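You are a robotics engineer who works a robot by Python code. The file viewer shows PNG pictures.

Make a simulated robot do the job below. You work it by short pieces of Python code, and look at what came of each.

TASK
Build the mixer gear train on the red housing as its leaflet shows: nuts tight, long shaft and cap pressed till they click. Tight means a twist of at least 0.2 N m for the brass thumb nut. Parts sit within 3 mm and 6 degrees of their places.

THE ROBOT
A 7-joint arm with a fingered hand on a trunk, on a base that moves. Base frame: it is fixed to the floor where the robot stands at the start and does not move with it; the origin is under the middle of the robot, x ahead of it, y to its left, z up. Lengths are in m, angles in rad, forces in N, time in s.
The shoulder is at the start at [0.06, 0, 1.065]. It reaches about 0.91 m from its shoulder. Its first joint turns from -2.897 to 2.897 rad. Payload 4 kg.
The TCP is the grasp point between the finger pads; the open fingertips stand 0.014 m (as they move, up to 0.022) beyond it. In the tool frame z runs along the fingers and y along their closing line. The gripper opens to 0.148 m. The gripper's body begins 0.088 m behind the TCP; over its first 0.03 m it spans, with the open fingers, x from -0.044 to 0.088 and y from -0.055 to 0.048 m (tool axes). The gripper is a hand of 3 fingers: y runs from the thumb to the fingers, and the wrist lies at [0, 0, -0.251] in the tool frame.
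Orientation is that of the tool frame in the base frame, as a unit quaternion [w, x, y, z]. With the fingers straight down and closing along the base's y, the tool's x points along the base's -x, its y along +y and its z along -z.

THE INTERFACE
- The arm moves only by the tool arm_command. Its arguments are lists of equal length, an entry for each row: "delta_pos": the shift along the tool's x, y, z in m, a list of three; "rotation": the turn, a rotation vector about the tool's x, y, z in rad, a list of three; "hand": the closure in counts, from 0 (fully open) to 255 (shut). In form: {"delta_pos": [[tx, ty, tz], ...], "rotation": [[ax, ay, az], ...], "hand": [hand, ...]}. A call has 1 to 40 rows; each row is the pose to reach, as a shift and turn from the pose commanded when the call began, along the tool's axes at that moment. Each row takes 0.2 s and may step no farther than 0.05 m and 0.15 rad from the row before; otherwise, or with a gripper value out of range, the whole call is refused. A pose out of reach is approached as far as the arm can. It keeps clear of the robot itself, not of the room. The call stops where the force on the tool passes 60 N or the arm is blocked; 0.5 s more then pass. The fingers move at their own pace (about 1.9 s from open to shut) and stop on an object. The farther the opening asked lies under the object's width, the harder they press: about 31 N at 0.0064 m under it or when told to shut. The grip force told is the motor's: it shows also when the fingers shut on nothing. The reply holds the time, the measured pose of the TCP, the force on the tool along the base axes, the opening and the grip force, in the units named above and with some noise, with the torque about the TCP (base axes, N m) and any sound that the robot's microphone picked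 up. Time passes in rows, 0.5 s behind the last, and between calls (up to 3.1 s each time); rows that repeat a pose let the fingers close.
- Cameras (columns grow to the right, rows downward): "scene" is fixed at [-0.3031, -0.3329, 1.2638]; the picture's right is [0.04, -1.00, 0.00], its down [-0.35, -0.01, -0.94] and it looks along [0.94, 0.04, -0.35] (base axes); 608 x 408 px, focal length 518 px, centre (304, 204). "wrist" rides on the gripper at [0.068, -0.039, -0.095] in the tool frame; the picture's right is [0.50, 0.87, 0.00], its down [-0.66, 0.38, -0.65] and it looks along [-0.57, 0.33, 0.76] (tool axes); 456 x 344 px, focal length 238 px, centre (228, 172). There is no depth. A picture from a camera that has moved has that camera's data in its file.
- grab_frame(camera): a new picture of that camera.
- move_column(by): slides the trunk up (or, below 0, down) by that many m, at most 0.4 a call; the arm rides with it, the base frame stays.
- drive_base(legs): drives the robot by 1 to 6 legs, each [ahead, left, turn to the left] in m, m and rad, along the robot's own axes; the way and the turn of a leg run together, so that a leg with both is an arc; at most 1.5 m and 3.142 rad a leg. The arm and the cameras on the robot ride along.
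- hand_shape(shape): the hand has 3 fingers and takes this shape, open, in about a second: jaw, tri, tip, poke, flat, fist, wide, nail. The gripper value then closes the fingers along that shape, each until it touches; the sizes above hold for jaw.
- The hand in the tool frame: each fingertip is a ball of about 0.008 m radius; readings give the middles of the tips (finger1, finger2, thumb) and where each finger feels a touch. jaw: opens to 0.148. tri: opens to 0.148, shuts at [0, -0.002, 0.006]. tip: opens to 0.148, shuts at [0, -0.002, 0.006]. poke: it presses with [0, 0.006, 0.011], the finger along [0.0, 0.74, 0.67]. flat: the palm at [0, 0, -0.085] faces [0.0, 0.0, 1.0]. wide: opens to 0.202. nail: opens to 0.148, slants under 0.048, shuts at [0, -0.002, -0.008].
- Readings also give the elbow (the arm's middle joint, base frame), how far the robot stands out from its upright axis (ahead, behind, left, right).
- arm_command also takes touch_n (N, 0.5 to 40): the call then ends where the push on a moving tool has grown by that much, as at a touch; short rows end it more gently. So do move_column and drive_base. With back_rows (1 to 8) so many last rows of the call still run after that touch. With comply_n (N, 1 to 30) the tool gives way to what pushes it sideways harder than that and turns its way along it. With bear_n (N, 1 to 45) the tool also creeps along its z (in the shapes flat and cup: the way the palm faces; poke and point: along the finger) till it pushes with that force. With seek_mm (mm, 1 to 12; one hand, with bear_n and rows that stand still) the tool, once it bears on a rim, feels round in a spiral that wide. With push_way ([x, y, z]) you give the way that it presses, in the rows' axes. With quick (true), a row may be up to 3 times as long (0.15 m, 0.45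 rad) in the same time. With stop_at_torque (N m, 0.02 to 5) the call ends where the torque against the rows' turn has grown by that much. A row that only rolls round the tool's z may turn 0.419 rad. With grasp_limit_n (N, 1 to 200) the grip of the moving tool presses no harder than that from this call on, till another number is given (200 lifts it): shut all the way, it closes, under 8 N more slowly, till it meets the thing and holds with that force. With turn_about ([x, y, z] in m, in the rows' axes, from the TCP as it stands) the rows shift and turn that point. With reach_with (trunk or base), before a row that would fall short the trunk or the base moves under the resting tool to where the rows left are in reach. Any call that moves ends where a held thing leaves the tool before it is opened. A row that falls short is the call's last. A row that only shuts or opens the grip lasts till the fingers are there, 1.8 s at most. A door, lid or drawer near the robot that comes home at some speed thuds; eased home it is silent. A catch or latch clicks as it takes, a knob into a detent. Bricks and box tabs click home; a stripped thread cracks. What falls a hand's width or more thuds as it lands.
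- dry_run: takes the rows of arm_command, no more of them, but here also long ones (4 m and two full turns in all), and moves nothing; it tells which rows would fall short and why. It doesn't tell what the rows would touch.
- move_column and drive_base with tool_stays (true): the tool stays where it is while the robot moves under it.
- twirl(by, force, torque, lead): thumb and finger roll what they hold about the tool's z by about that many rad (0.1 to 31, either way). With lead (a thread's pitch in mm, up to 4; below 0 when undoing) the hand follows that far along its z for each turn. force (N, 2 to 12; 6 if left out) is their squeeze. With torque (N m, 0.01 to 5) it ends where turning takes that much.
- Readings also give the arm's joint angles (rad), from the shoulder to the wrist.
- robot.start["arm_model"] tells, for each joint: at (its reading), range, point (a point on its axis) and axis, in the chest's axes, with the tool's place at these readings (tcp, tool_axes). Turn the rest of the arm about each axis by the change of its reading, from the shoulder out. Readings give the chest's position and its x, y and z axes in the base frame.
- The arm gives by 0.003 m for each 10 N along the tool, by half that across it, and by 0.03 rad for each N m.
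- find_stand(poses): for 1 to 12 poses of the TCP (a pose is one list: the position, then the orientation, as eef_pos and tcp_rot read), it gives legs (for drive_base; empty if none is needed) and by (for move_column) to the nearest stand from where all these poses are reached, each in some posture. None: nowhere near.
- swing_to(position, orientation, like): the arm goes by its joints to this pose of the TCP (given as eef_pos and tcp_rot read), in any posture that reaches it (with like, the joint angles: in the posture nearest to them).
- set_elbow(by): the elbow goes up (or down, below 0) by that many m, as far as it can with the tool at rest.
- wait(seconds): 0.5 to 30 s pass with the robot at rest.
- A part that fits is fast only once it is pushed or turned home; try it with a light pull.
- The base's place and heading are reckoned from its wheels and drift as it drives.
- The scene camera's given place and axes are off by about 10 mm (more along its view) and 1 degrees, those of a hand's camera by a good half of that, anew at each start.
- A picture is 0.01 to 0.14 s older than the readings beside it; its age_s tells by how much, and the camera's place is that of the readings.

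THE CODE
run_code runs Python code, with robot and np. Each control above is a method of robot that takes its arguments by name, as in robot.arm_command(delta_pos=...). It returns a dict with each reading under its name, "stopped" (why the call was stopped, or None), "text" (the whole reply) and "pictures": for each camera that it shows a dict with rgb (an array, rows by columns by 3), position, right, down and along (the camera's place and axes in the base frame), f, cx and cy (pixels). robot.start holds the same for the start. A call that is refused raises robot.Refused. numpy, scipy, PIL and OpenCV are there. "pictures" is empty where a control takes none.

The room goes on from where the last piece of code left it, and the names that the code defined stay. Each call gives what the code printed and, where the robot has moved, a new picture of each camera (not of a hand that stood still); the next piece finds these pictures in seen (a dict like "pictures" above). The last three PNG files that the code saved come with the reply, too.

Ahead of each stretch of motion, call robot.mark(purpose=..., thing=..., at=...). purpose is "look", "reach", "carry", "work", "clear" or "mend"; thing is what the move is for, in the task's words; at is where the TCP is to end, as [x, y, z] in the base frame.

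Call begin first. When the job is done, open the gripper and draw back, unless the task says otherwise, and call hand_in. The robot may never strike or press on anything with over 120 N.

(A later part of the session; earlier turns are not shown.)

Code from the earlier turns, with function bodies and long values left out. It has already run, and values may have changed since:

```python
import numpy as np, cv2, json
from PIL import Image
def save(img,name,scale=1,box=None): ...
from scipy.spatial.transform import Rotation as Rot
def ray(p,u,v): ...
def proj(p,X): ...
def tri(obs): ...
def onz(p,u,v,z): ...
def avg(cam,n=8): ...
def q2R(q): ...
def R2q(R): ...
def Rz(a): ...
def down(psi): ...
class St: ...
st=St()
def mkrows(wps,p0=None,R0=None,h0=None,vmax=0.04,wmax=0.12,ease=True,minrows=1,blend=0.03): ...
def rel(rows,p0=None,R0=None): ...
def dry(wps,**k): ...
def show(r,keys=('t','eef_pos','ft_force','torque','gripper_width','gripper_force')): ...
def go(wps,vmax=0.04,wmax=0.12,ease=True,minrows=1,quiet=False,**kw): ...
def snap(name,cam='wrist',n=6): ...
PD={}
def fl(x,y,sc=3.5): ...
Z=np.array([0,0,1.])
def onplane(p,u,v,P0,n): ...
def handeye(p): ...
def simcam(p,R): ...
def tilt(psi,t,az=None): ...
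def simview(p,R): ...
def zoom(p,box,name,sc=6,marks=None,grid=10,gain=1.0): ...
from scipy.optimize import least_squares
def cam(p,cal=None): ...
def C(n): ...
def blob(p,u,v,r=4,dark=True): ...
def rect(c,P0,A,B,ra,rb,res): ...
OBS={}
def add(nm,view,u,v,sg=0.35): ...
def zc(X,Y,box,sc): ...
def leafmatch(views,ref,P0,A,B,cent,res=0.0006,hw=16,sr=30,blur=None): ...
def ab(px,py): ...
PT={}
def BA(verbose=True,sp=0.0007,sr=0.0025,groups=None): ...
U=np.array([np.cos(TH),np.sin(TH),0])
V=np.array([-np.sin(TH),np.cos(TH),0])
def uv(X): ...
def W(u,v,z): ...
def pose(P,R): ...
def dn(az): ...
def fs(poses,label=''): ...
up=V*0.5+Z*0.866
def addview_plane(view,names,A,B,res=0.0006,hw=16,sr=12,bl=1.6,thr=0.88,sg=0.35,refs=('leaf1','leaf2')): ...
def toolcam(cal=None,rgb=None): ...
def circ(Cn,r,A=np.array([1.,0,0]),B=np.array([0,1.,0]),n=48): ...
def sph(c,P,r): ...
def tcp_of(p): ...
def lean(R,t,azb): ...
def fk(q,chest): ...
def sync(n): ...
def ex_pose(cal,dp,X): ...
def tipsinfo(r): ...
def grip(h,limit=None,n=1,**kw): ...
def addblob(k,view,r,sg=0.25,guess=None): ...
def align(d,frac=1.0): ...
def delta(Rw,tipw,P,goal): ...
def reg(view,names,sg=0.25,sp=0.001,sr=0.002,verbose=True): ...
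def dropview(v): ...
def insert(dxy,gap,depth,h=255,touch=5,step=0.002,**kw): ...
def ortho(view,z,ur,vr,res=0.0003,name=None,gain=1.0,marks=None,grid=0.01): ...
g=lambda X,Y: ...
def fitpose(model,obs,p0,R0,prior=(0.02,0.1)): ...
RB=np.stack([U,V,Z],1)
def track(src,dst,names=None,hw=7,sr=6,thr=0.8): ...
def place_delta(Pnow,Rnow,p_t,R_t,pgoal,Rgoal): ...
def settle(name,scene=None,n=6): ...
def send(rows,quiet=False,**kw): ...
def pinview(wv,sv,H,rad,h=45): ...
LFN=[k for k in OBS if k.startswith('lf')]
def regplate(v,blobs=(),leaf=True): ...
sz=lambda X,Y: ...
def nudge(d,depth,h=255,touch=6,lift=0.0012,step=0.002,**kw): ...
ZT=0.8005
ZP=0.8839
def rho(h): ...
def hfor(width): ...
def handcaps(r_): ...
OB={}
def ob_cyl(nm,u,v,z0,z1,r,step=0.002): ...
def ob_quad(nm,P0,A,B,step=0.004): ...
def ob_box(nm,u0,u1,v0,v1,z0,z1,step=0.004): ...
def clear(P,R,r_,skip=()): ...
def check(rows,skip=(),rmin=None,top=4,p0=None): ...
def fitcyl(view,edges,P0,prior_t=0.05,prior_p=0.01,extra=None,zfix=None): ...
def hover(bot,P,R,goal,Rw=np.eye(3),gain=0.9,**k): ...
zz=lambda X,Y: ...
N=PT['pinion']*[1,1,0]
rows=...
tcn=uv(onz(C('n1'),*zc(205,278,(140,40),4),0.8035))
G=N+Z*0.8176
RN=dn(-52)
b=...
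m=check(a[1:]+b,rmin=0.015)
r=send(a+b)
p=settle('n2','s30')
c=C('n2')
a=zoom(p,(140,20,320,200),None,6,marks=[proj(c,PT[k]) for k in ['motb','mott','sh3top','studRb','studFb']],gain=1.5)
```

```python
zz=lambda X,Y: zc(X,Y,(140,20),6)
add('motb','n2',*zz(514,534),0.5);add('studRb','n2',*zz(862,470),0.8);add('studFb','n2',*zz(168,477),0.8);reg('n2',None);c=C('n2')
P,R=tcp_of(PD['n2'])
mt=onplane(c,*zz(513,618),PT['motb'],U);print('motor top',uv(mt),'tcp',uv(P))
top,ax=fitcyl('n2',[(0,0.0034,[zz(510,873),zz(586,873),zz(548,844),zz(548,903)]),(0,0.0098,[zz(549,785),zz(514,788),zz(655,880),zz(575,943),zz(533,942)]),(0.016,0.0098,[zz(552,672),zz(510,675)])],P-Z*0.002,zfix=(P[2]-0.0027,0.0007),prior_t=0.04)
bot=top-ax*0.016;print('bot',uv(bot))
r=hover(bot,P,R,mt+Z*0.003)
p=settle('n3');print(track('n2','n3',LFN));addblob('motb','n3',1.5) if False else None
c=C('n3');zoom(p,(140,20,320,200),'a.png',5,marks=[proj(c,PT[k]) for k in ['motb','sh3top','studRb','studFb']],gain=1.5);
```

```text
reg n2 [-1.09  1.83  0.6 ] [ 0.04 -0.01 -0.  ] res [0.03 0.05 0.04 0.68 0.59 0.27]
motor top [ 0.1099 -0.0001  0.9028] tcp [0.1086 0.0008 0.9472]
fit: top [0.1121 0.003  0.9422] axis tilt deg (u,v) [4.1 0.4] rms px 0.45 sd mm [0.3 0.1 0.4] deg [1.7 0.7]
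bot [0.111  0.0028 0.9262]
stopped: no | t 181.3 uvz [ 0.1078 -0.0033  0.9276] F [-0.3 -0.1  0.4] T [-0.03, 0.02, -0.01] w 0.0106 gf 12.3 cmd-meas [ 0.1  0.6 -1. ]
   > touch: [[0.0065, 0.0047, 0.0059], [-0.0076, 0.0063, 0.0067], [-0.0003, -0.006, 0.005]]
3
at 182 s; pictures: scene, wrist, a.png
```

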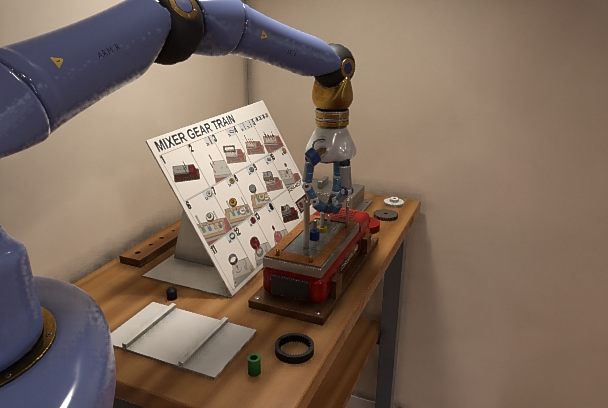

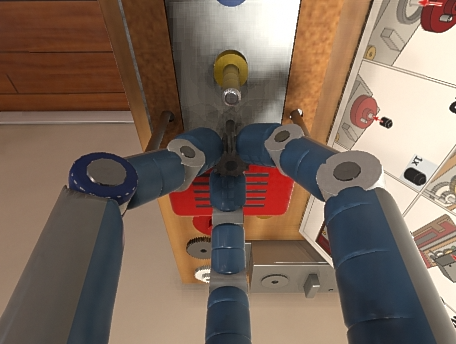

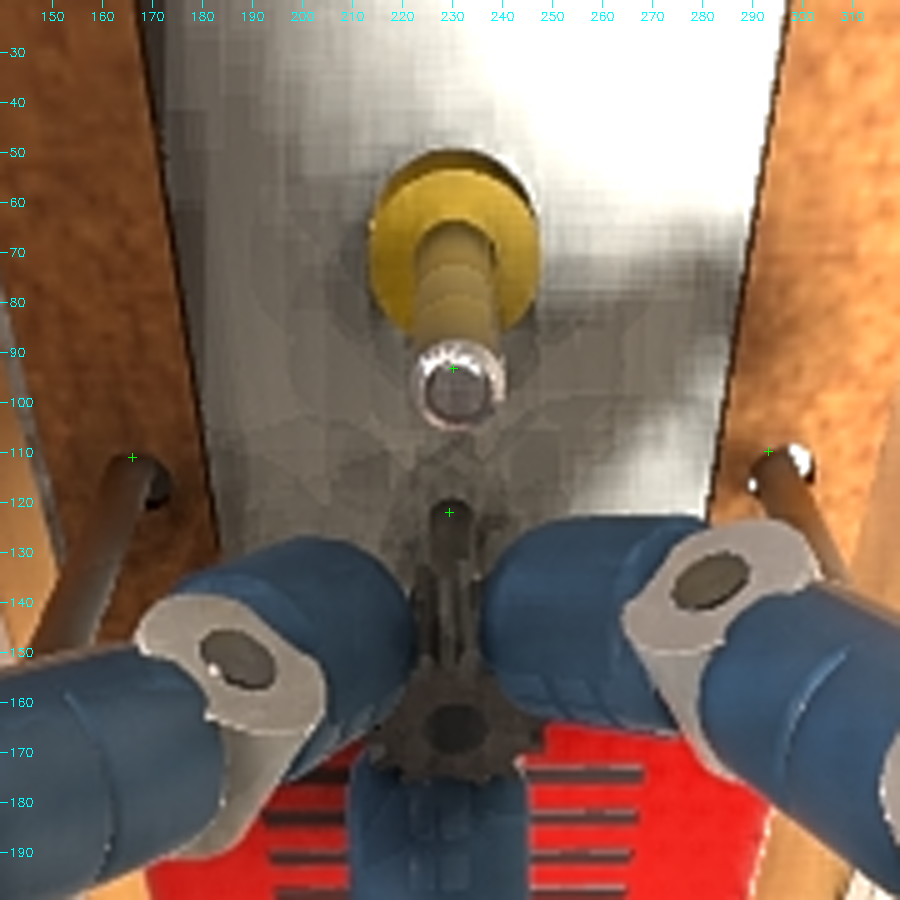

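```python
PT['sh3top']=onz(C('n2'),*zc(511,356,(140,20),6),0.921)
zz=lambda X,Y: zc(X,Y,(140,20),5)
add('motb','n3',*zz(451,520),0.4);add('sh3top','n3',*zz(456,391),0.5);reg('n3',None)
P2,R2=tcp_of(PD['n3']);bot=P2+R2@st.part_t;print('bot',uv(bot),'tcp',uv(P2))
def seat(bot,tipp,depth,touch=3.5,bear=5,seek=2.5,gain=0.9,fast=0.004,need=0.004):
    d=tipp-bot;gap=-d[2];z0=st.last['eef_pos'][2];q=st.p+d*[gain,gain,0]
    xs=np.r_[max(gap-0.003,0),np.arange(gap-0.0015,gap+0.0041,0.0015),np.arange(gap+0.007,gap+depth-0.004,fast),gap+depth-0.003,gap+depth-0.001,gap+depth+0.001,gap+depth+0.003]
    r=send([(q-Z*x,st.R,st.hand) for x in xs],touch_n=touch);s_=z0-r['eef_pos'][2]-gap;print('  past tip mm',round(s_*1e3,1))
    if s_<need and seek:
        r=send([(st.p,st.R,st.hand)]*3,bear_n=bear,seek_mm=seek,push_way=(st.R.T@(-Z)).tolist());s_=z0-r['eef_pos'][2]-gap;print('  after seek past tip mm',round(s_*1e3,1))
    return r,s_
r,s_=seat(bot,mt,0.019)
p=snap('n4',n=3);zoom(p,(140,80,320,220),'a.png',4,gain=1.6);
```

```text
reg n3 [-1.92  0.21 -0.2 ] [-0.01 -0.27  0.06] res [0.2  0.43 0.71 0.18 0.74]
bot [0.1105 0.0001 0.9068] tcp [ 0.108  -0.002   0.9278]
stopped: stopped in row 7: the force on the tool changed by as much a | t 183.7 uvz [ 0.1065 -0.0032  0.9224] F [ 0.5 -0.5  0.5] T [0.0, -0.02, -0.01] w 0.0121 gf 11.8 cmd-meas [  0.9   0.4 -21.9]
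   > touch: [[0.0073, 0.0045, 0.004], [-0.0065, 0.0058, 0.0049], [0.0003, -0.006, 0.0051]]
  past tip mm 1.4
stopped: stopped in row 3: it sank and bears again, or is held from t | t 190.8 uvz [ 0.1083 -0.002   0.9022] F [-0.8  0.1  2.2] T [-0.03, -0.03, -0.03] w 0.0115 gf 11.6 cmd-meas [-1.8 -1.1 20.2]
   > mean force: [-0.17, 0.23, 1.68]
   > touch: [[0.0076, 0.0055, 0.0042], [-0.0074, 0.0059, 0.006], [0.0, -0.0059, 0.0053]]
   > the tool went since the first touch: [0.0026, 0.0002, -0.0198]
  after seek past tip mm 21.6
at 191 s; pictures: scene, wrist, a.png
```

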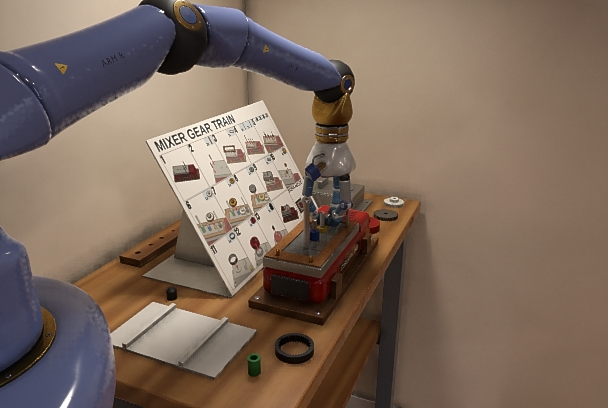

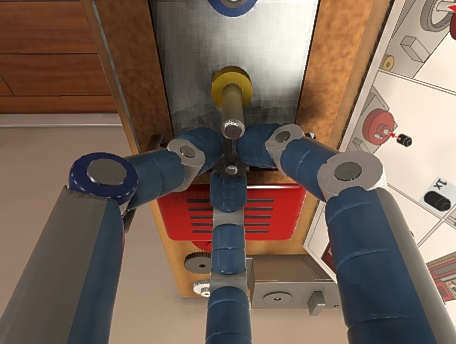

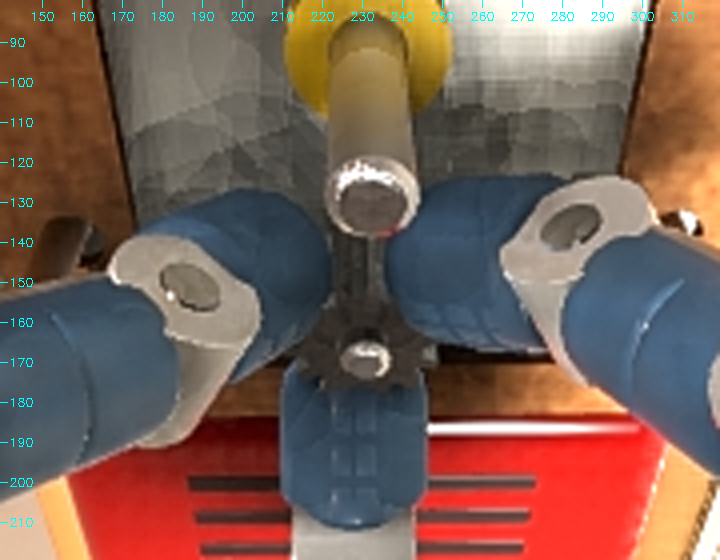

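```python
robot.mark(purpose='clear',thing='pinion',at=(st.p+Z*0.08).tolist())
r=send([(st.p+Z*0.0008,st.R,222)],quiet=True)
ob_cyl('pinion',0.1098,0,ZP,ZP+0.016,0.0098)
Gr=PT['green']*[1,1,0];RG=dn(60)
robot.mark(purpose='reach',thing='green spacer',at=(Gr+Z*0.823).tolist())
rows=mkrows([(st.p+Z*0.03-U*0.001,None,222),(st.p+Z*0.075-U*0.003,None,215),(W(0.03,-0.015,1.005),dn(12),205),(W(-0.08,-0.025,0.985),dn(35)),(Gr+Z*0.90+U*0.015,RG,200),(Gr+Z*0.845,None,200)],vmax=0.035)
m=check(rows[1:],top=5);print(robot.dry_run(**rel(rows))['text'].split('\n')[0])
check([(Gr+Z*0.8235,RG,200)],skip=('green',))
assert m>0.0
r=send(rows)
p=settle('g1','s31');c=C('g1')
a=zoom(p,(140,40,320,200),None,4,marks=[proj(c,PT[k]) for k in ['green']],gain=1.4);b=zoom(PD['s31'],(280,185,360,265),None,8,gain=1.2)
Image.fromarray(np.hstack([a,b])).save('a.png')
```

```text
clear mm: [('studF', np.float64(7.4), 'thtip', 0), ('studR', np.float64(10.4), 'f1tip', 0), ('shL', np.float64(11.0), 'f2tip', 5), ('green', np.float64(14.6), 'f1tip', 14), ('ring', np.float64(26.8), 'thtip', 14)]
every row is in reach
  clear mm: [('ring', np.float64(13.1), 'thtip', 0), ('tray', np.float64(13.7), 'f2tip', 0), ('rail1', np.float64(49.8), 'f2mid', 0), ('hbase', np.float64(108.8), 'thprox', 0)]
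stopped: no | t 195.6 uvz [-0.2331 -0.0201  0.8426] F [0.9 0.  0.3] T [0.0, 0.0, -0.02] w 0.0317 gf 0.0 cmd-meas [1.2 0.4 2.4]
at 196 s; pictures: scene, wrist, a.png
```

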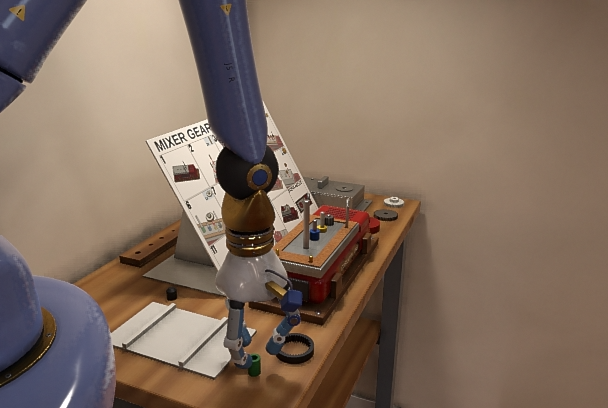

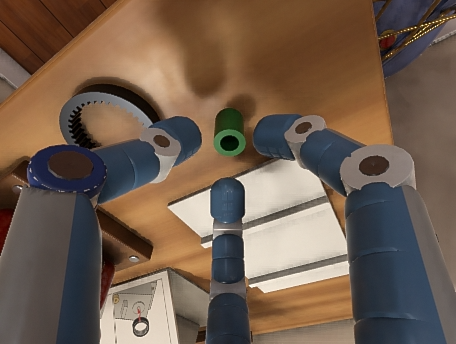

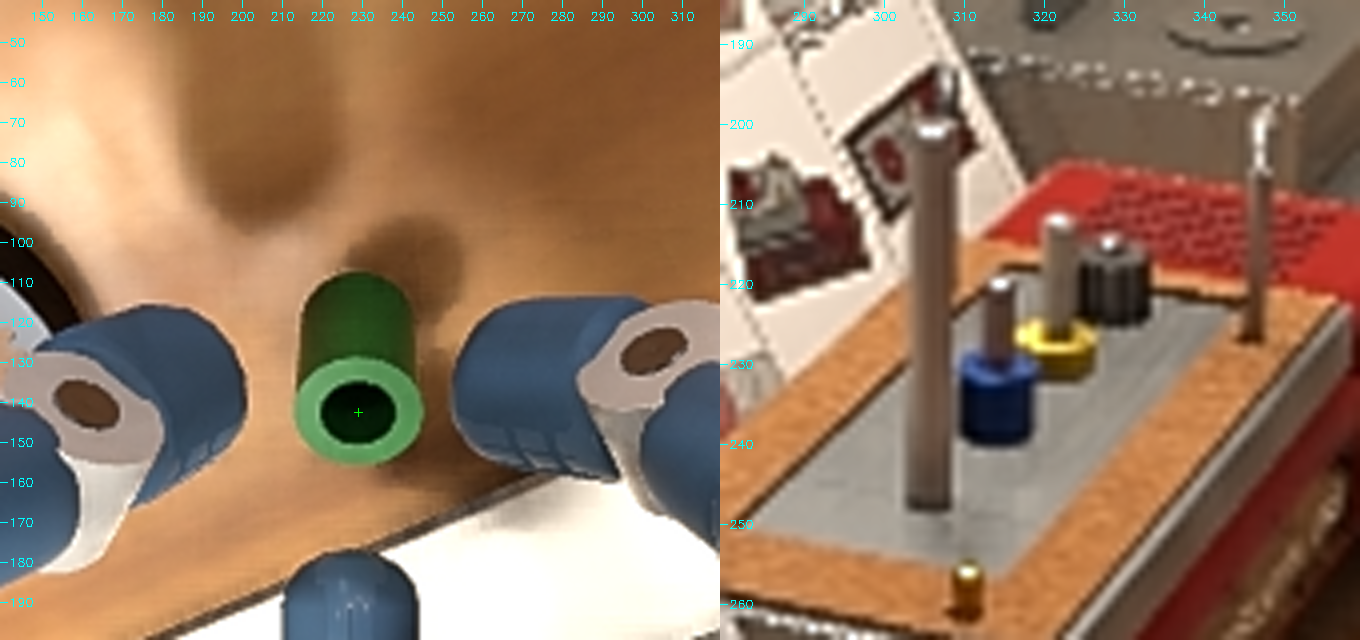

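```python
add('green','g1',*zc(358,412,(140,40),4),0.3);reg('g1',None);sync('g1');print(uv(st.p))
G=Gr+Z*0.8222
r=go([(st.p+(G-st.p)*[0.9,0.9,0.35],None,203),(st.p+(G-st.p)*[0.9,0.9,1],None,205)],vmax=0.008,touch_n=3)
r=grip(255,12,n=2)
assert r['gripper_force']>5
OB.pop('green')
robot.mark(purpose='carry',thing='green spacer',at=W(-0.002,0,0.906).tolist())
a=mkrows([(st.p+Z*0.02,None,255)],vmax=0.012,ease=False)
b=mkrows([(W(-0.2,-0.018,0.92),None,255),(W(-0.10,-0.008,1.02),None),(W(-0.002,0,1.03),None),(W(-0.002,0,1.022),None)],p0=a[-1][0],vmax=0.035)
m=check(a[1:]+b,rmin=0.015);print(robot.dry_run(**rel(a+b))['text'].split('\n')[0])
assert m>0.001
r=send(a+b)
p=settle('g2','s32');regplate('g2');c=C('g2')
a=zoom(p,(180,80,280,190),None,7,marks=[proj(c,PT['holeL']+Z*0.086)],gain=1.5);b=zoom(PD['s32'],(285,160,333,215),None,14,gain=1.4)
Image.fromarray(np.hstack([a,b])).save('a.png')
```

```text
reg g1 [-0.32 -0.15  0.1 ] [-0.02 -0.06 -0.04] res [0.12]
[-0.2305 -0.0201  0.8434]
stopped: no | t 197.6 uvz [-0.2338 -0.0198  0.8219] F [0.3 0.4 0.2] T [-0.01, 0.04, 0.04] w 0.0288 gf 0.1 cmd-meas [2.1 0.  0.3]
stopped: no | t 198.9 uvz [-0.2339 -0.02    0.8221] F [-0.2  0.3 -0.2] T [-0.01, 0.0, 0.01] w 0.0137 gf 11.9 cmd-meas [2.1 0.2 0.1]
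   > mean force: [0.16, 0.14, -0.03]
   > touch: [[0.0088, 0.0054, 0.0047], [-0.0072, 0.0052, 0.0049], [0.0002, -0.0067, 0.0056]]
   tips [[0.0137, 0.0072, 0.0039], [-0.0118, 0.0066, 0.0047], [-0.0001, -0.0127, 0.0053]] mean mm [0.6 0.4 4.6]
  clear mm: [('ring', np.float64(28.5), 'thtip', 0), ('tray', np.float64(32.7), 'f2tip', 0), ('rail1', np.float64(63.5), 'f2mid', 0), ('shL', np.float64(80.8), 'f2tip', 8)]
every row is in reach
stopped: no | t 202.0 uvz [-0.0043  0.0003  1.0222] F [-0.7  0.9  0.8] T [0.0, 0.02, -0.02] w 0.014 gf 12.5 cmd-meas [ 2.3 -0.3 -0.2]
   > touch: [[0.0078, 0.0054, 0.0053], [-0.0066, 0.0049, 0.0061], [0.0, -0.0062, 0.0054]]
leaf pts 16
reg g2 [-1.45  0.36  0.7 ] [ 0.01 -0.02  0.02] res [0.07 0.06 0.08 0.04 0.09 0.11 0.11 0.2  0.02 0.11 0.08 0.01 0.06 0.04 0.08 0.15]
at 202 s; pictures: scene, wrist, a.png
```

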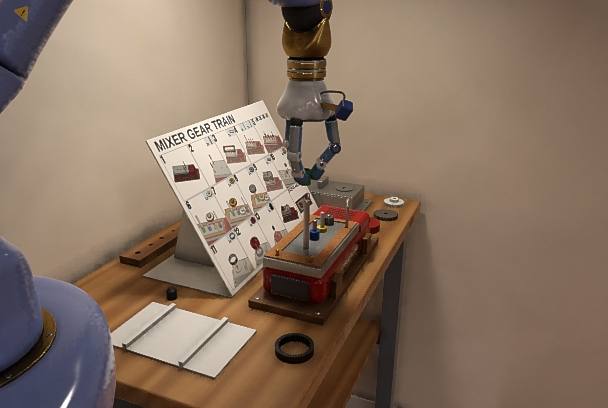

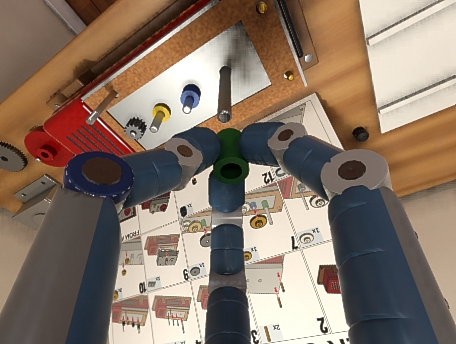

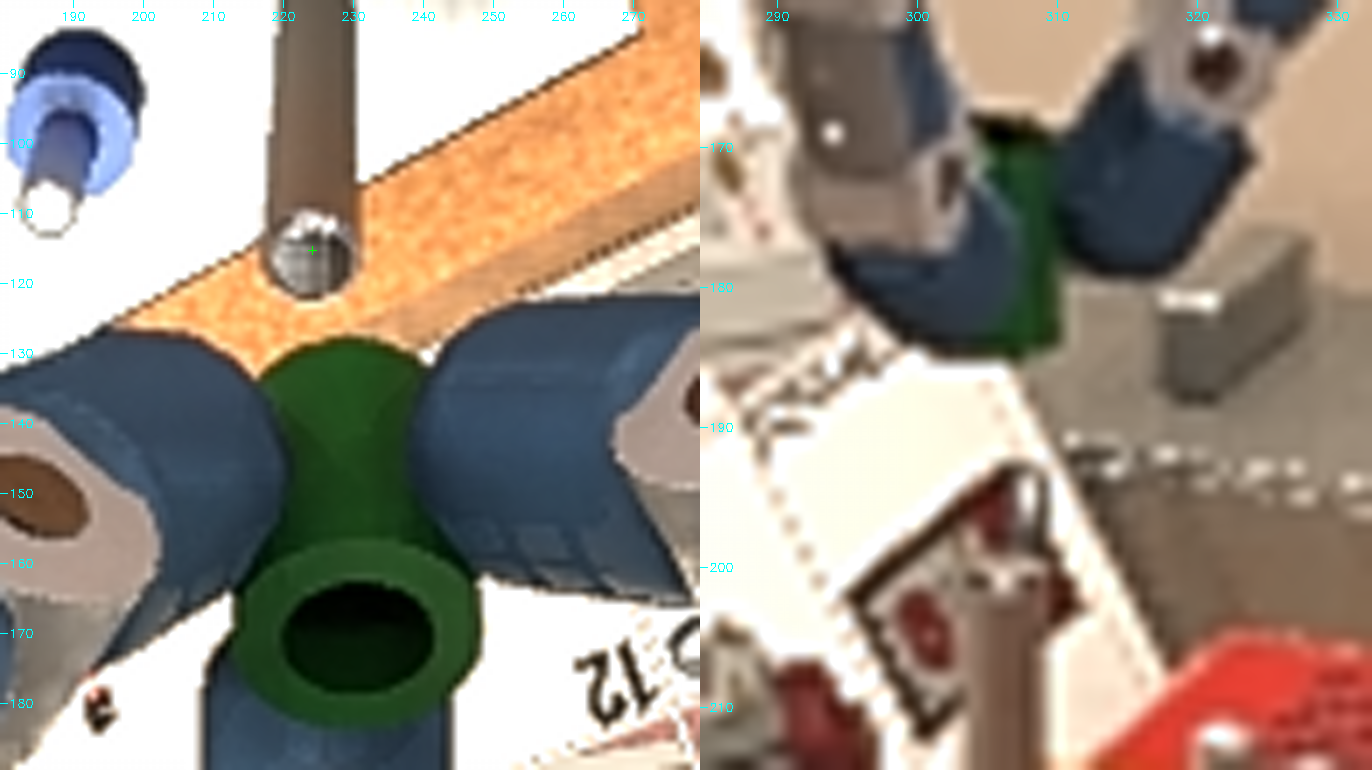

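```python
zz=lambda X,Y: zc(X,Y,(180,80),7)
P,R=tcp_of(PD['g2']);c=C('g2')
tL,e=tri([(c,*zz(312,258)),(C('s1'),*zc(1005-700,580,(285,160),14))]);print('long top',uv(tL),e,uv(onz(c,*zz(312,258),0.970)))
tL=onz(c,*zz(312,258),(tL[2]+0.970)/2);PT['shLtop']=tL
top,ax=fitcyl('g2',[(0,0.009,[zz(234,633),zz(484,633),zz(358,538),zz(358,730)]),(0,0.0054,[zz(282,637),zz(434,637),zz(358,583),zz(358,694)]),(0.024,0.009,[zz(352,338),zz(285,356),zz(415,354),zz(262,378)])],P+Z*0.002,zfix=(P[2]+0.0018,0.0008))
bot=top-ax*0.024;print('tcp',uv(P),'bot',uv(bot),'scene right edge',proj(C('s1'),circ(bot,0.009))[:,0].max(),proj(C('s1'),circ(top,0.009))[:,0].max(),'obs',zc(1060-700,340,(285,160),14))
r=hover(bot,P,R,tL+Z*0.003,Rw=align(-ax,0.7))
p=settle('g3');regplate('g3');P2,R2=tcp_of(p);bot=P2+R2@st.part_t;print('bot',uv(bot),'tip',uv(tL))
```

```text
long top [-0.0015 -0.0002  0.9696] [0.0005, 0.0005] [-0.0017  0.0001  0.97  ]
fit: top [-0.0048  0.0023  1.0247] axis tilt deg (u,v) [0.6 2.5] rms px 0.29 sd mm [0.3 0.2 0.4] deg [0.5 0.5]
tcp [-0.0036  0.0001  1.0223] bot [-0.0051  0.0012  1.0007] scene right edge 310.03539291189367 309.6508521907089 obs (310.25, 183.82142857142858)
stopped: no | t 203.8 uvz [ 0.0001 -0.0014  0.9936] F [-0.6 -0.7  0.3] T [-0.01, 0.02, -0.01] w 0.0141 gf 12.3 cmd-meas [ 0.9 -0.1  0.5]
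   > touch: [[0.008, 0.0061, 0.005], [-0.0077, 0.0048, 0.0044], [0.0002, -0.007, 0.0051]]
leaf pts 16
reg g3 [-0.91  0.33 -0.93] [-0.09 -0.05  0.01] res [0.01 0.02 0.03 0.11 0.04 0.09 0.04 0.03 0.27 0.05 0.1  0.19 0.07 0.03 0.07 0.08]
bot [-0.0003 -0.0006  0.9723] tip [-0.0016  0.0002  0.9698]
at 204 s; pictures: scene, wrist
```

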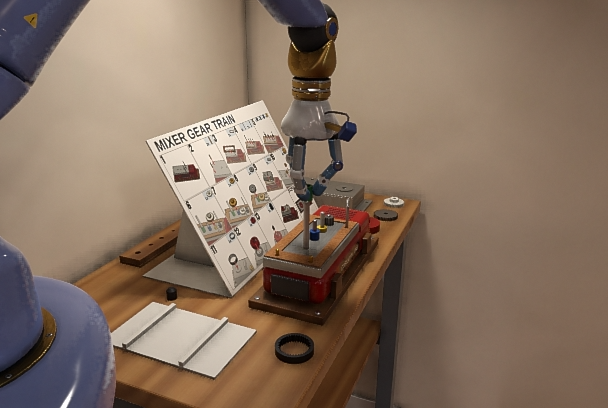

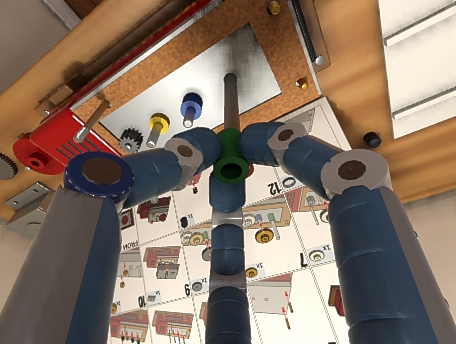

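```python
check([(W(-0.002,0,z),st.R,255) for z in (0.906,0.95)],rmin=0.0145,skip=('shL','housing'))
r,s_=seat(bot,tL,0.086,gain=0.8,fast=0.005)
p=snap('g4',n=3);PD['s33']=avg('scene',6)
a=zoom(p,(140,80,320,240),None,3.5 if False else 3,gain=1.5);b=zoom(PD['s33'],(270,190,350,270),None,6,gain=1.2);Image.fromarray(np.hstack([a,b])).save('a.png')
```

```text
clear mm: [('blue', np.float64(14.6), 'thtip', 0), ('sh2', np.float64(19.5), 'thtip', 1), ('dB', np.float64(25.9), 'f1mid', 0), ('dA', np.float64(26.2), 'f1mid', 0)]
stopped: stopped in row 24: the force on the tool changed by as much  | t 209.8 uvz [-0.0015 -0.0012  0.907 ] F [-0.5 -0.4  2.8] T [-0.01, 0.0, -0.03] w 0.0134 gf 12.1 cmd-meas [ 1.4  0.4 -4.4]
   > touch: [[0.0082, 0.006, 0.0048], [-0.0062, 0.0065, 0.0045], [-0.0002, -0.0069, 0.0054]]
  past tip mm 84.1
at 210 s; pictures: scene, wrist, a.png
```

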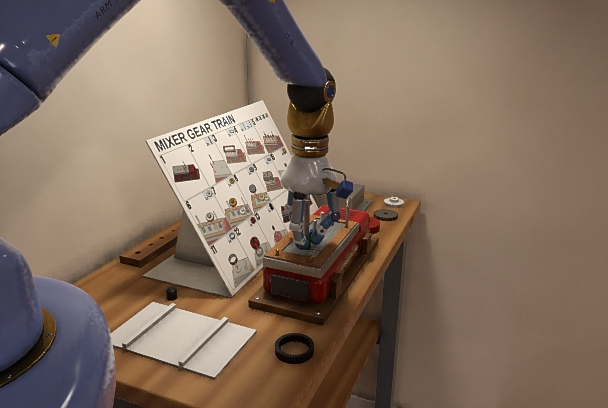

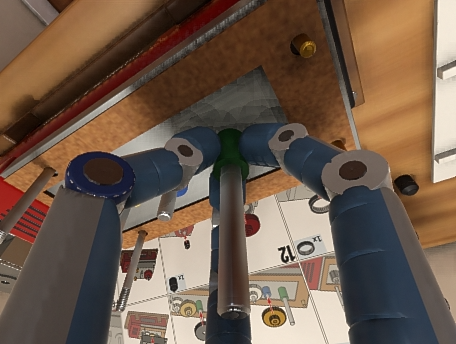

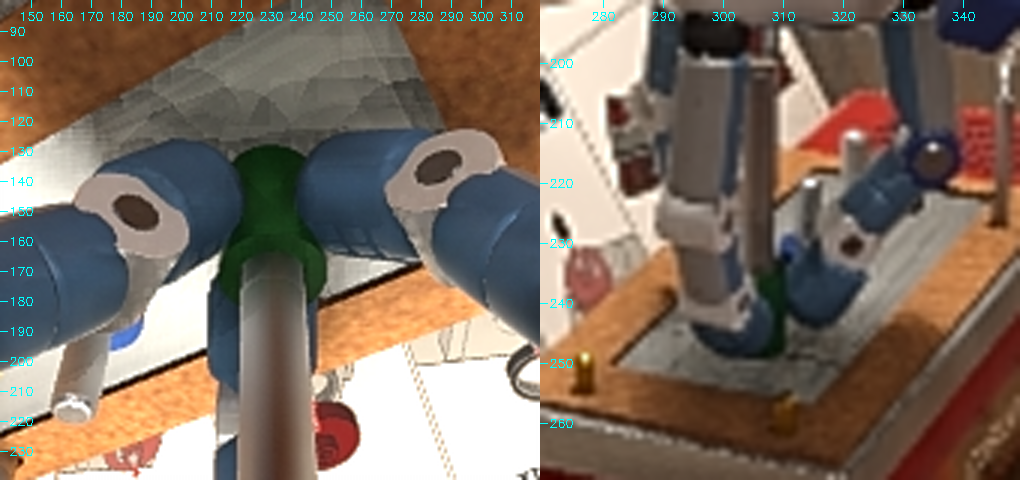

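```python
robot.mark(purpose='clear',thing='green spacer',at=[0.17,-0.27,1.16])
r=send([(st.p+Z*0.0005,st.R,205)],quiet=True)
ob_cyl('green',-0.002,0,ZP,ZP+0.024,0.009)
RK=lean(dn(20),-25,20)
rows=mkrows([(st.p+Z*0.10,None,200),(W(-0.12,-0.03,1.09),dn(45),150),(np.array([0.17,-0.27,1.16]),RK,100)],vmax=0.04)
check(rows[1:],skip=('shL',));d_=robot.dry_run(**rel(rows))['text'].split('\n')[0];print(d_)
assert d_.startswith('every')
r=send(rows);print(r['stands out'],r['elbow'],r['robot x, y, heading'])
p=snap('fl1');PD['s34']=avg('scene',8)
save(np.clip(p['rgb']*1.3,0,255),'a.png',2.5)
```

```text
clear mm: [('sh2', np.float64(42.9), 'thtip', 0), ('sh3', np.float64(66.8), 'thtip', 0), ('studF', np.float64(77.5), 'thmid', 0), ('studR', np.float64(78.3), 'f2mid', 0)]
every row is in reach
stopped: no | t 214.5 uvz [-0.3145 -0.09    1.1581] F [0.3 0.1 0.4] T [0.03, 0.01, 0.0] w 0.0888 gf 0.0 cmd-meas [1.2 0.3 1.9]
[0.338, 0.285, 0.312, 0.345] [0.0841, -0.0314, 1.4899] [0.0014, 0.0015, 0.001]
at 214 s; pictures: scene, wrist, a.png
```

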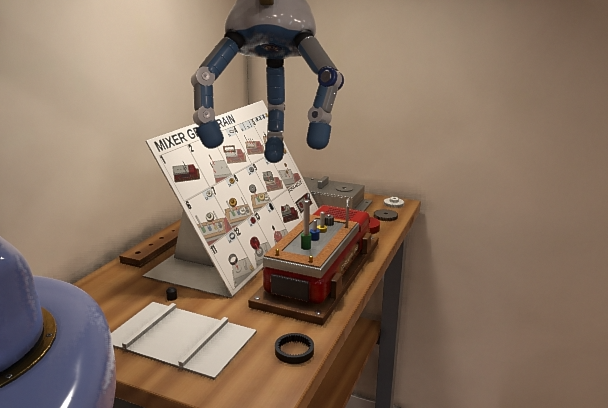

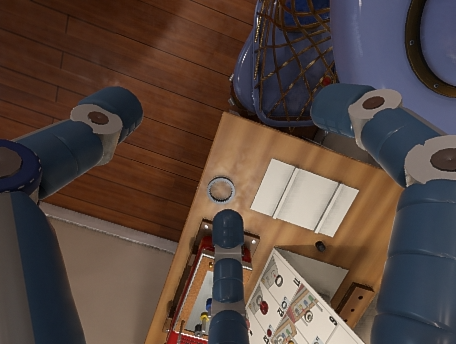

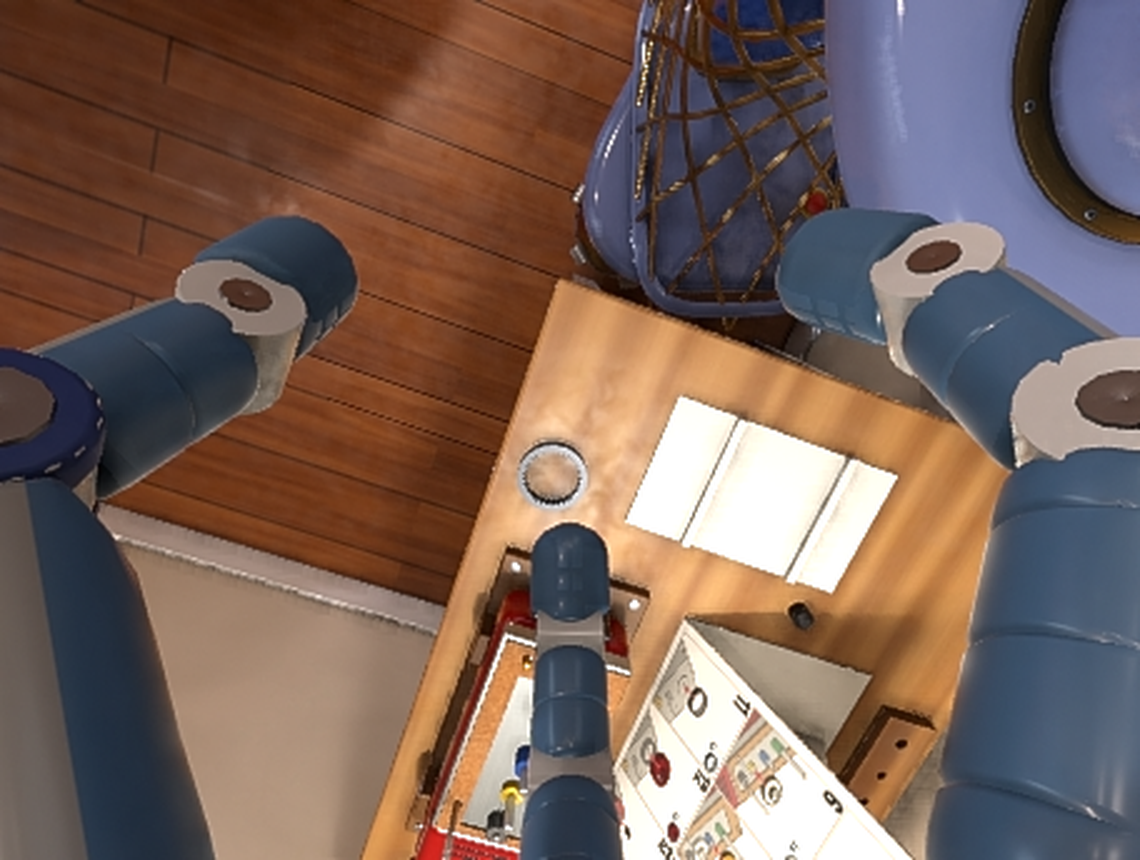

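```python
c=C('fl1');g=lambda X,Y: zc(X,Y,(0,0),2.5)
w=lambda X,Y: zc(X,Y,(200,0),5)
print('button',tri([(c,*g(817,203)),(C('w0'),*w(712,160))]))
print('net end',tri([(c,*g(727,328)),(C('w0'),*w(393,325))]))
for nm,(X,Y,z) in {'hub':(580,195,0.1),'wheelfront':(580,262,0.1),'fender':(587,195,0.17),'fenderfront':(635,283,0.15),'rimcorner':(660,310,0.4),'rimfront':(760,317,0.4),'rimside':(636,150,0.4),'rimrear':(645,0,0.4),'floorTL':(0,0,0),'floorT':(600,0,0)}.items(): P=onz(c,*g(X,Y),z);print(nm,P,uv(P))
s_c=C('s1')
for nm,(u,v) in {'legL':(379,330),'legR':(395,330),'legR2':(399,330),'shelf edge':(377,337),'shelf edge2':(346,406)}.items():
    print(nm,[uv(onplane(s_c,u,v,W(0,vv,0),V)).round(3).tolist() for vv in (-0.095,-0.06)],uv(onplane(s_c,u,v,W(0.47,0,0),U)).round(3))
for (u,v) in [(108,325),(115,365),(113,405)]: print([onplane(s_c,u,v,np.array([xx,0,0]),np.array([1.,0,0])).round(3).tolist() for xx in (0.12,0.16)])
```

```text
button (array([0.0703, 0.1282, 0.2556]), [0.0005, 0.0005])
net end (array([ 0.255 , -0.0247,  0.3372]), [0.0016, 0.0016])
hub [ 0.0382 -0.2482  0.1   ] [-0.4443 -0.1156  0.1   ]
wheelfront [ 0.1569 -0.2495  0.1   ] [-0.3328 -0.0751  0.1   ]
fender [ 0.0445 -0.2374  0.17  ] [-0.4422 -0.1034  0.17  ]
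fenderfront [ 0.1949 -0.1499  0.15  ] [-0.3322  0.0315  0.15  ]
rimcorner [ 0.2212 -0.1402  0.4   ] [-0.311   0.0498  0.4   ]
rimfront [0.2335 0.0049 0.4   ] [-0.3506  0.19    0.4   ]
rimside [ 0.0092 -0.1782  0.4   ] [-0.4961 -0.0604  0.4   ]
rimrear [-0.1635 -0.1697  0.4   ] [-0.6608 -0.1131  0.4   ]
floorTL [-0.3215 -1.3069  0.    ] [-0.4085 -1.2332  0.    ]
floorT [-0.3044 -0.2059  0.    ] [-0.7799 -0.1966  0.    ]
legL [[0.183, -0.095, 0.624], [0.334, -0.06, 0.517]] [ 0.47  -0.029  0.422]
legR [[0.359, -0.095, 0.511], [0.538, -0.06, 0.387]] [ 0.47  -0.073  0.434]
legR2 [[0.412, -0.095, 0.477], [0.601, -0.06, 0.346]] [ 0.47  -0.084  0.437]
shelf edge [[0.169, -0.095, 0.615], [0.318, -0.06, 0.507]] [ 0.47  -0.024  0.397]
shelf edge2 [[-0.035, -0.095, 0.601], [0.08, -0.06, 0.491]] [0.47  0.058 0.121]
[[0.12, -0.112, 0.975], [0.16, -0.092, 0.947]]
[[0.12, -0.112, 0.926], [0.16, -0.093, 0.893]]
[[0.12, -0.103, 0.873], [0.16, -0.083, 0.836]]
at 214 s; pictures: none, as the robot has not moved
```

```python
def Vm(t): return np.eye(2) if abs(t)<1e-6 else np.array([[np.sin(t),-(1-np.cos(t))],[1-np.cos(t),np.sin(t)]])/t
def R2(a): return np.array([[np.cos(a),-np.sin(a)],[np.sin(a),np.cos(a)]])
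def plan(start,wps):
    legs=[];trace=[];p=np.array(start[:2]);h=np.radians(start[2])
    for u,v,hd in wps:
        t=np.radians(hd)-h;al=np.linalg.solve(Vm(t),R2(-h)@(np.array([u,v])-p));legs.append([float(al[0]),float(al[1]),float(t)])
        trace+=[(*(p+R2(h)@Vm(t*f)@al*f),h+t*f) for f in np.linspace(0,1,30)];p=np.array([u,v]);h+=t
    return legs,np.array(trace)
def boxd(Q,b): return np.hypot(np.maximum(0,np.maximum(b[0]-Q[:,0],Q[:,0]-b[1])),np.maximum(0,np.maximum(b[2]-Q[:,1],Q[:,1]-b[3])))
def outline(x0,x1,y0,y1): t=np.linspace(0,1,30);return np.vstack([np.c_[x0+t*(x1-x0),0*t+y] for y in (y0,y1)]+[np.c_[0*t+x,y0+t*(y1-y0)] for x in (x0,x1)])
FP=np.vstack([outline(-0.285,0.255,-0.16,0.16),outline(-0.1,0.15,-0.312,0.312)])
s0=uv([0,0,0]);legs,tr=plan((s0[0],s0[1],20.6),[(-0.63,-0.24,28),(-0.33,-0.51,65),(0.195,-0.41,90)])
print(np.round(legs,3))
for i in range(0,len(tr),6):
    u,v,h=tr[i];Q=FP@R2(h).T+[u,v];cc=np.array([[u,v]])+R2(h)@[0.06,0]
    print(np.round([u,v,np.degrees(h)],2),'leg %.3f'%min(boxd(Q,(-0.30,-0.25,-0.08,-0.03)).min(),boxd(Q,(0.45,0.5,-0.08,-0.03)).min()),'chest %.3f'%(boxd(cc,(-0.32,0.53,-0.10,0.39)).min()-0.165),'umin %.2f umax %.2f vmin %.2f'%(Q[:,0].min(),Q[:,0].max(),Q[:,1].min()))
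```

```text
[[-0.198 -0.287  0.129]
 [ 0.011 -0.411  0.646]
 [ 0.213 -0.495  0.436]]
[-0.57  0.1  20.6 ] leg 0.036 chest 0.026 umin -0.89 umax -0.27 vmin -0.22
[-0.58  0.03 22.13] leg 0.006 chest 0.043 umin -0.91 umax -0.29 vmin -0.29
[-0.6  -0.04 23.66] leg 0.002 chest 0.059 umin -0.92 umax -0.30 vmin -0.36
[-0.61 -0.11 25.19] leg 0.039 chest 0.072 umin -0.94 umax -0.31 vmin -0.43
[-0.62 -0.18 26.72] leg 0.078 chest 0.089 umin -0.95 umax -0.32 vmin -0.50
[-0.63 -0.24 28.  ] leg 0.112 chest 0.115 umin -0.96 umax -0.33 vmin -0.56
[-0.58 -0.31 35.66] leg 0.110 chest 0.113 umin -0.91 umax -0.28 vmin -0.62
[-0.53 -0.38 43.31] leg 0.113 chest 0.121 umin -0.84 umax -0.20 vmin -0.69
[-0.46 -0.43 50.97] leg 0.121 chest 0.139 umin -0.77 umax -0.13 vmin -0.75
[-0.39 -0.48 58.62] leg 0.134 chest 0.165 umin -0.71 umax -0.05 vmin -0.80
[-0.33 -0.51 65.  ] leg 0.147 chest 0.191 umin -0.66 umax 0.02 vmin -0.84
[-0.22 -0.51 70.17] leg 0.134 chest 0.187 umin -0.55 umax 0.13 vmin -0.83
[-0.11 -0.5  75.34] leg 0.139 chest 0.174 umin -0.43 umax 0.23 vmin -0.81
[ 0.   -0.47 80.52] leg 0.179 chest 0.151 umin -0.32 umax 0.33 vmin -0.78
[ 0.11 -0.44 85.69] leg 0.199 chest 0.119 umin -0.21 umax 0.43 vmin -0.74
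at 214 s; pictures: none, as the robot has not moved
```

```python
legs,tr=plan((s0[0],s0[1],20.6),[(-0.635,0.01,20.6),(-0.62,-0.27,30),(-0.33,-0.51,65),(0.195,-0.41,90)])
print(np.round(legs,3))
mins=[]
for u,v,h in tr:
    Q=FP@R2(h).T+[u,v];cc=np.array([[u,v]])+R2(h)@[0.06,0]
    mins.append((min(boxd(Q,(-0.30,-0.25,-0.08,-0.03)).min(),boxd(Q,(0.45,0.5,-0.08,-0.03)).min()),boxd(cc,(-0.32,0.53,-0.10,0.39)).min()-0.165))
print(np.min(mins,0))
assert np.min(mins,0).min()>0.02
robot.mark(purpose='reach',thing='white gear',at=W(0.47,-0.24,1.16).tolist())
r=robot.drive_base(legs=legs);st.last=r;print(r['text'])
x_,y_,h_=r['robot x, y, heading'];print('odometry uv',uv([x_,y_,0]),np.degrees(h_)+20.6)
st.p=np.array(r['eef_pos']);st.R=q2R(r['tcp_rot'])
p=snap('fl2');S=avg('scene',10);PD['t1']=S;print(S['position'],S['along'],uv(S['position']))
save(np.clip(p['rgb']*1.2,0,255),'a.png',2)
```

```text
[[-0.096 -0.063  0.   ]
 [-0.106 -0.26   0.164]
 [ 0.019 -0.382  0.611]
 [ 0.213 -0.495  0.436]]
[0.0206 0.0263]
t: 223.3
eef_pos: [0.8687, -0.6797, 1.1569]
tcp_rot: [-0.139, -0.336, 0.916, -0.167]
ft_force: [-0.6, 0.3, 0.8]
torque: [-0.05, 0.0, 0.02]
gripper_width: 0.0893
gripper_force: 0.1
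shape: tip
fingertips: [[0.0461, 0.0261, 0.0063], [-0.0463, 0.0268, 0.0062], [-0.0005, -0.0531, 0.0057]]
joint angles: [0.703, 0.009, -0.195, 2.009, -0.339, 1.419, -1.836]
elbow: [0.6132, -0.679, 1.4907]
trunk travel left (down, up): [-0.589, 0.001]
robot x, y, heading: [0.5591, -0.7509, 1.239]
stands out: [0.34, 0.349, 0.327, 0.345]
chest position: [0.5568, -0.7535, 1.1542]
chest axes: [[0.3286, 0.9445, 0.0002], [-0.9445, 0.3286, -0.0002], [-0.0002, -0.0001, 1.0]]
odometry uv [ 0.2201 -0.4029  0.    ] 91.589470816709
[-0.3031 -0.3329  1.2638] [ 0.9357  0.0386 -0.3507] [-0.734  -0.315   1.2638]
at 223 s; pictures: scene, wrist, a.png
```

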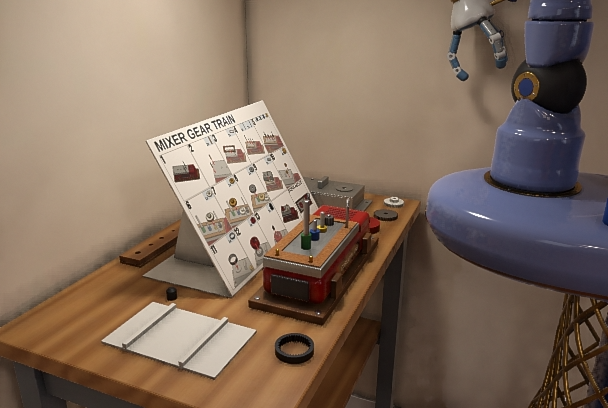

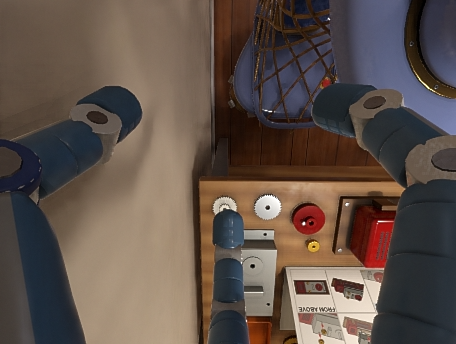

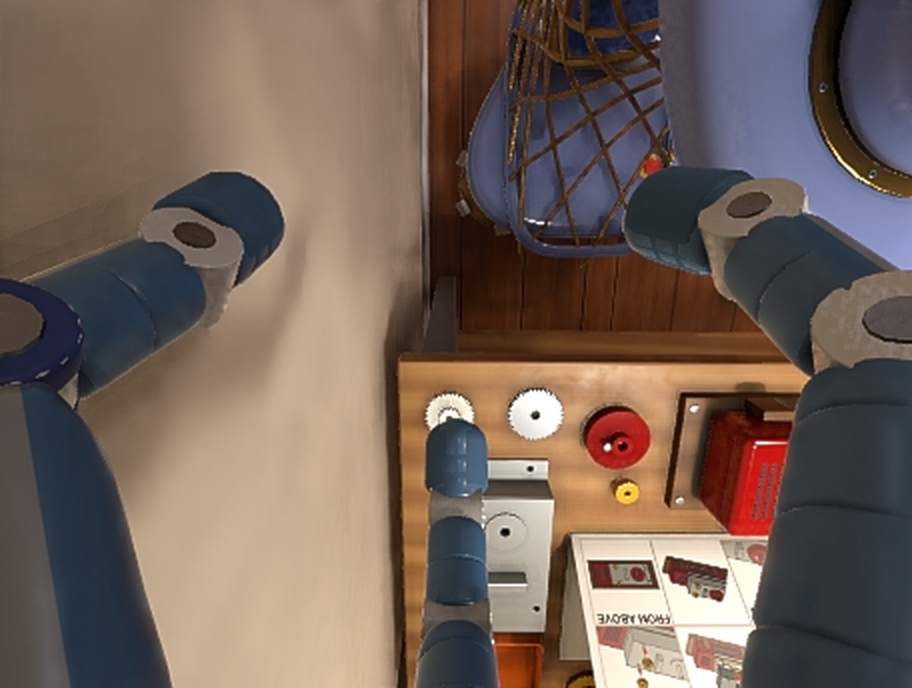

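```python
ODO=dict(R=np.eye(3),t=np.zeros(3))
def fixr(r):
    if r.get('_fixed'): return r
    r['odo_pos']=r['eef_pos']
    r['eef_pos']=(ODO['R']@r['eef_pos']+ODO['t']).tolist();r['tcp_rot']=R2q(ODO['R']@q2R(r['tcp_rot']));r['ft_force']=(ODO['R']@r['ft_force']).round(2).tolist()
    for k in ('elbow','chest position'):
        if k in r: r[k]=(ODO['R']@r[k]+ODO['t']).tolist()
    r['_fixed']=True;return r
_avg=avg
def avg(cam_,n=8):
    p=_avg(cam_,n)
    if cam_=='wrist':
        p['position']=ODO['R']@p['position']+ODO['t']
        for k in ('right','down','along'): p[k]=ODO['R']@p[k]
    return p
def send(rows,quiet=False,**kw):
    r=fixr(robot.arm_command(**rel(rows),**kw)); st.last=r
    st.hand=rows[-1][2];m=np.array(r['eef_pos'])
    if 'bear_n' in kw or 'comply_n' in kw or (r['stopped'] and Rot.from_matrix(rows[-1][1]@rows[0][1].T).magnitude()>0.01):
        st.p=m; st.R=q2R(r['tcp_rot'])
    elif r['stopped']: st.p=m; st.R=rows[-1][1]
    else: st.p=np.array(rows[-1][0]); st.R=rows[-1][1]
    if not quiet: rep(r,rows[-1][0])
    return r
def rep(r,cmd=None):
    m=np.array(r['eef_pos'])
    print('stopped:',(r['stopped'] or 'no')[:90],'| t',r['t'],'uvz',uv(m),'F',(RB.T@r['ft_force']).round(1),'T',r['torque'],'w',r['gripper_width'],'gf',r['gripper_force'],'cmd-meas',(RB.T@(cmd-m)*1e3).round(1) if cmd is not None else '')
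    known={'t','eef_pos','tcp_rot','ft_force','torque','gripper_width','gripper_force','shape','fingertips','joint angles','elbow','trunk travel left (down, up)','robot x, y, heading','stands out','chest position','chest axes',"joints allow a turn about the tool's z of"}
    for l in r['text'].split('\n'):
        if l.split(':')[0] not in known and not l.startswith('stopped in row'): print('   >',l)
def settle(name,scene=None,n=6):
    st.last=fixr(robot.wait(seconds=0.5));p=snap(name,n=n)
    if scene: PD[scene]=avg('scene',10)
    return p
def mark(purpose,thing,at): robot.mark(purpose=purpose,thing=thing,at=(ODO['R'].T@(np.asarray(at)-ODO['t'])).tolist())
n=addview_plane('fl2',LFN,U,up,sr=45,bl=2.0,thr=0.85,sg=0.3);print(n)
def odofit(views,prior=(0.03,0.03)):
    ctr=np.mean([PD[v]['position'] for v in views],0)*[1,1,0]
    def moved(v,x):
        p=dict(PD[v]);R=Rz(np.degrees(x[2]));p['position']=R@(p['position']-ctr)+ctr+[x[0],x[1],0]
        for k in ('right','down','along'): p[k]=R@p[k]
        return p
    def f(x):
        out=[x[:2]/prior[0],[x[2]/prior[1]]]
        for i,v in enumerate(views):
            p=moved(v,x);p['dp']=x[3+6*i:9+6*i];ks=[k for k in OBS if v in OBS[k] and k in PT];q=np.array([OBS[k][v] for k in ks])
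            out+=[((proj(cam(p),np.array([PT[k] for k in ks]))-q[:,:2])/q[:,2:]).ravel(),p['dp'][:3]/0.001,p['dp'][3:]/0.002]
        return np.concatenate(out)
    so=least_squares(f,np.zeros(3+6*len(views)),x_scale=0.001,loss='soft_l1',f_scale=2);x=so.x;print('odo shift mm',x[:2]*1e3,'deg',np.degrees(x[2]),'cost',so.cost,len(so.fun),'dp',(x[3:6]*1e3).round(1),np.degrees(x[6:9]).round(2))
    R=Rz(np.degrees(x[2]));t=ctr-R@ctr+[x[0],x[1],0]
    for i,v in enumerate(views):
        p=PD[v];p.update(moved(v,x));p['dp']=x[3+6*i:9+6*i];p['eef']=R@p['eef']+t;p['R']=R@p['R']
    ODO['R']=R@ODO['R'];ODO['t']=R@ODO['t']+t;st.p=R@st.p+t;st.R=R@st.R
    for k in ('eef_pos','elbow','chest position'): st.last[k]=(R@st.last[k]+t).tolist()
    st.last['tcp_rot']=R2q(R@q2R(st.last['tcp_rot']));st.last['_fixed']=True
odofit(['fl2'])
def robot_uv():
    x_,y_,h_=st.last['robot x, y, heading'];return uv(ODO['R']@[x_,y_,0]+ODO['t'])[:2],np.degrees(h_+Rot.from_matrix(ODO['R']).as_rotvec()[2])+20.6
print(robot_uv())
ru,rv=robot_uv()[0]
for nm,(u,v) in {'front':(426,207),'under1':(440,243),'under2':(470,264),'under3':(520,283),'top':(450,172)}.items(): print(nm,uv(onplane(C('s1'),u,v,W(ru,0,0),U)))
zoom(PD['fl2'],(190,170,360,344),'a.png',7,gain=1.1);
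```

```text
10
odo shift mm [10.2526 35.818 ] deg 3.136774206019496 cost 400.35909405305364 29 dp [ 0.   0.  -0.8] [-1.63 -0.75  0.01]
(array([ 0.2254, -0.3802]), np.float64(94.7262450227285))
front [ 0.2254 -0.1622  0.9024]
under1 [ 0.2254 -0.1965  0.8305]
under2 [ 0.2254 -0.2583  0.7964]
under3 [ 0.2254 -0.3537  0.7754]
top [ 0.2254 -0.2004  0.9797]
at 223 s; pictures: a.png
```

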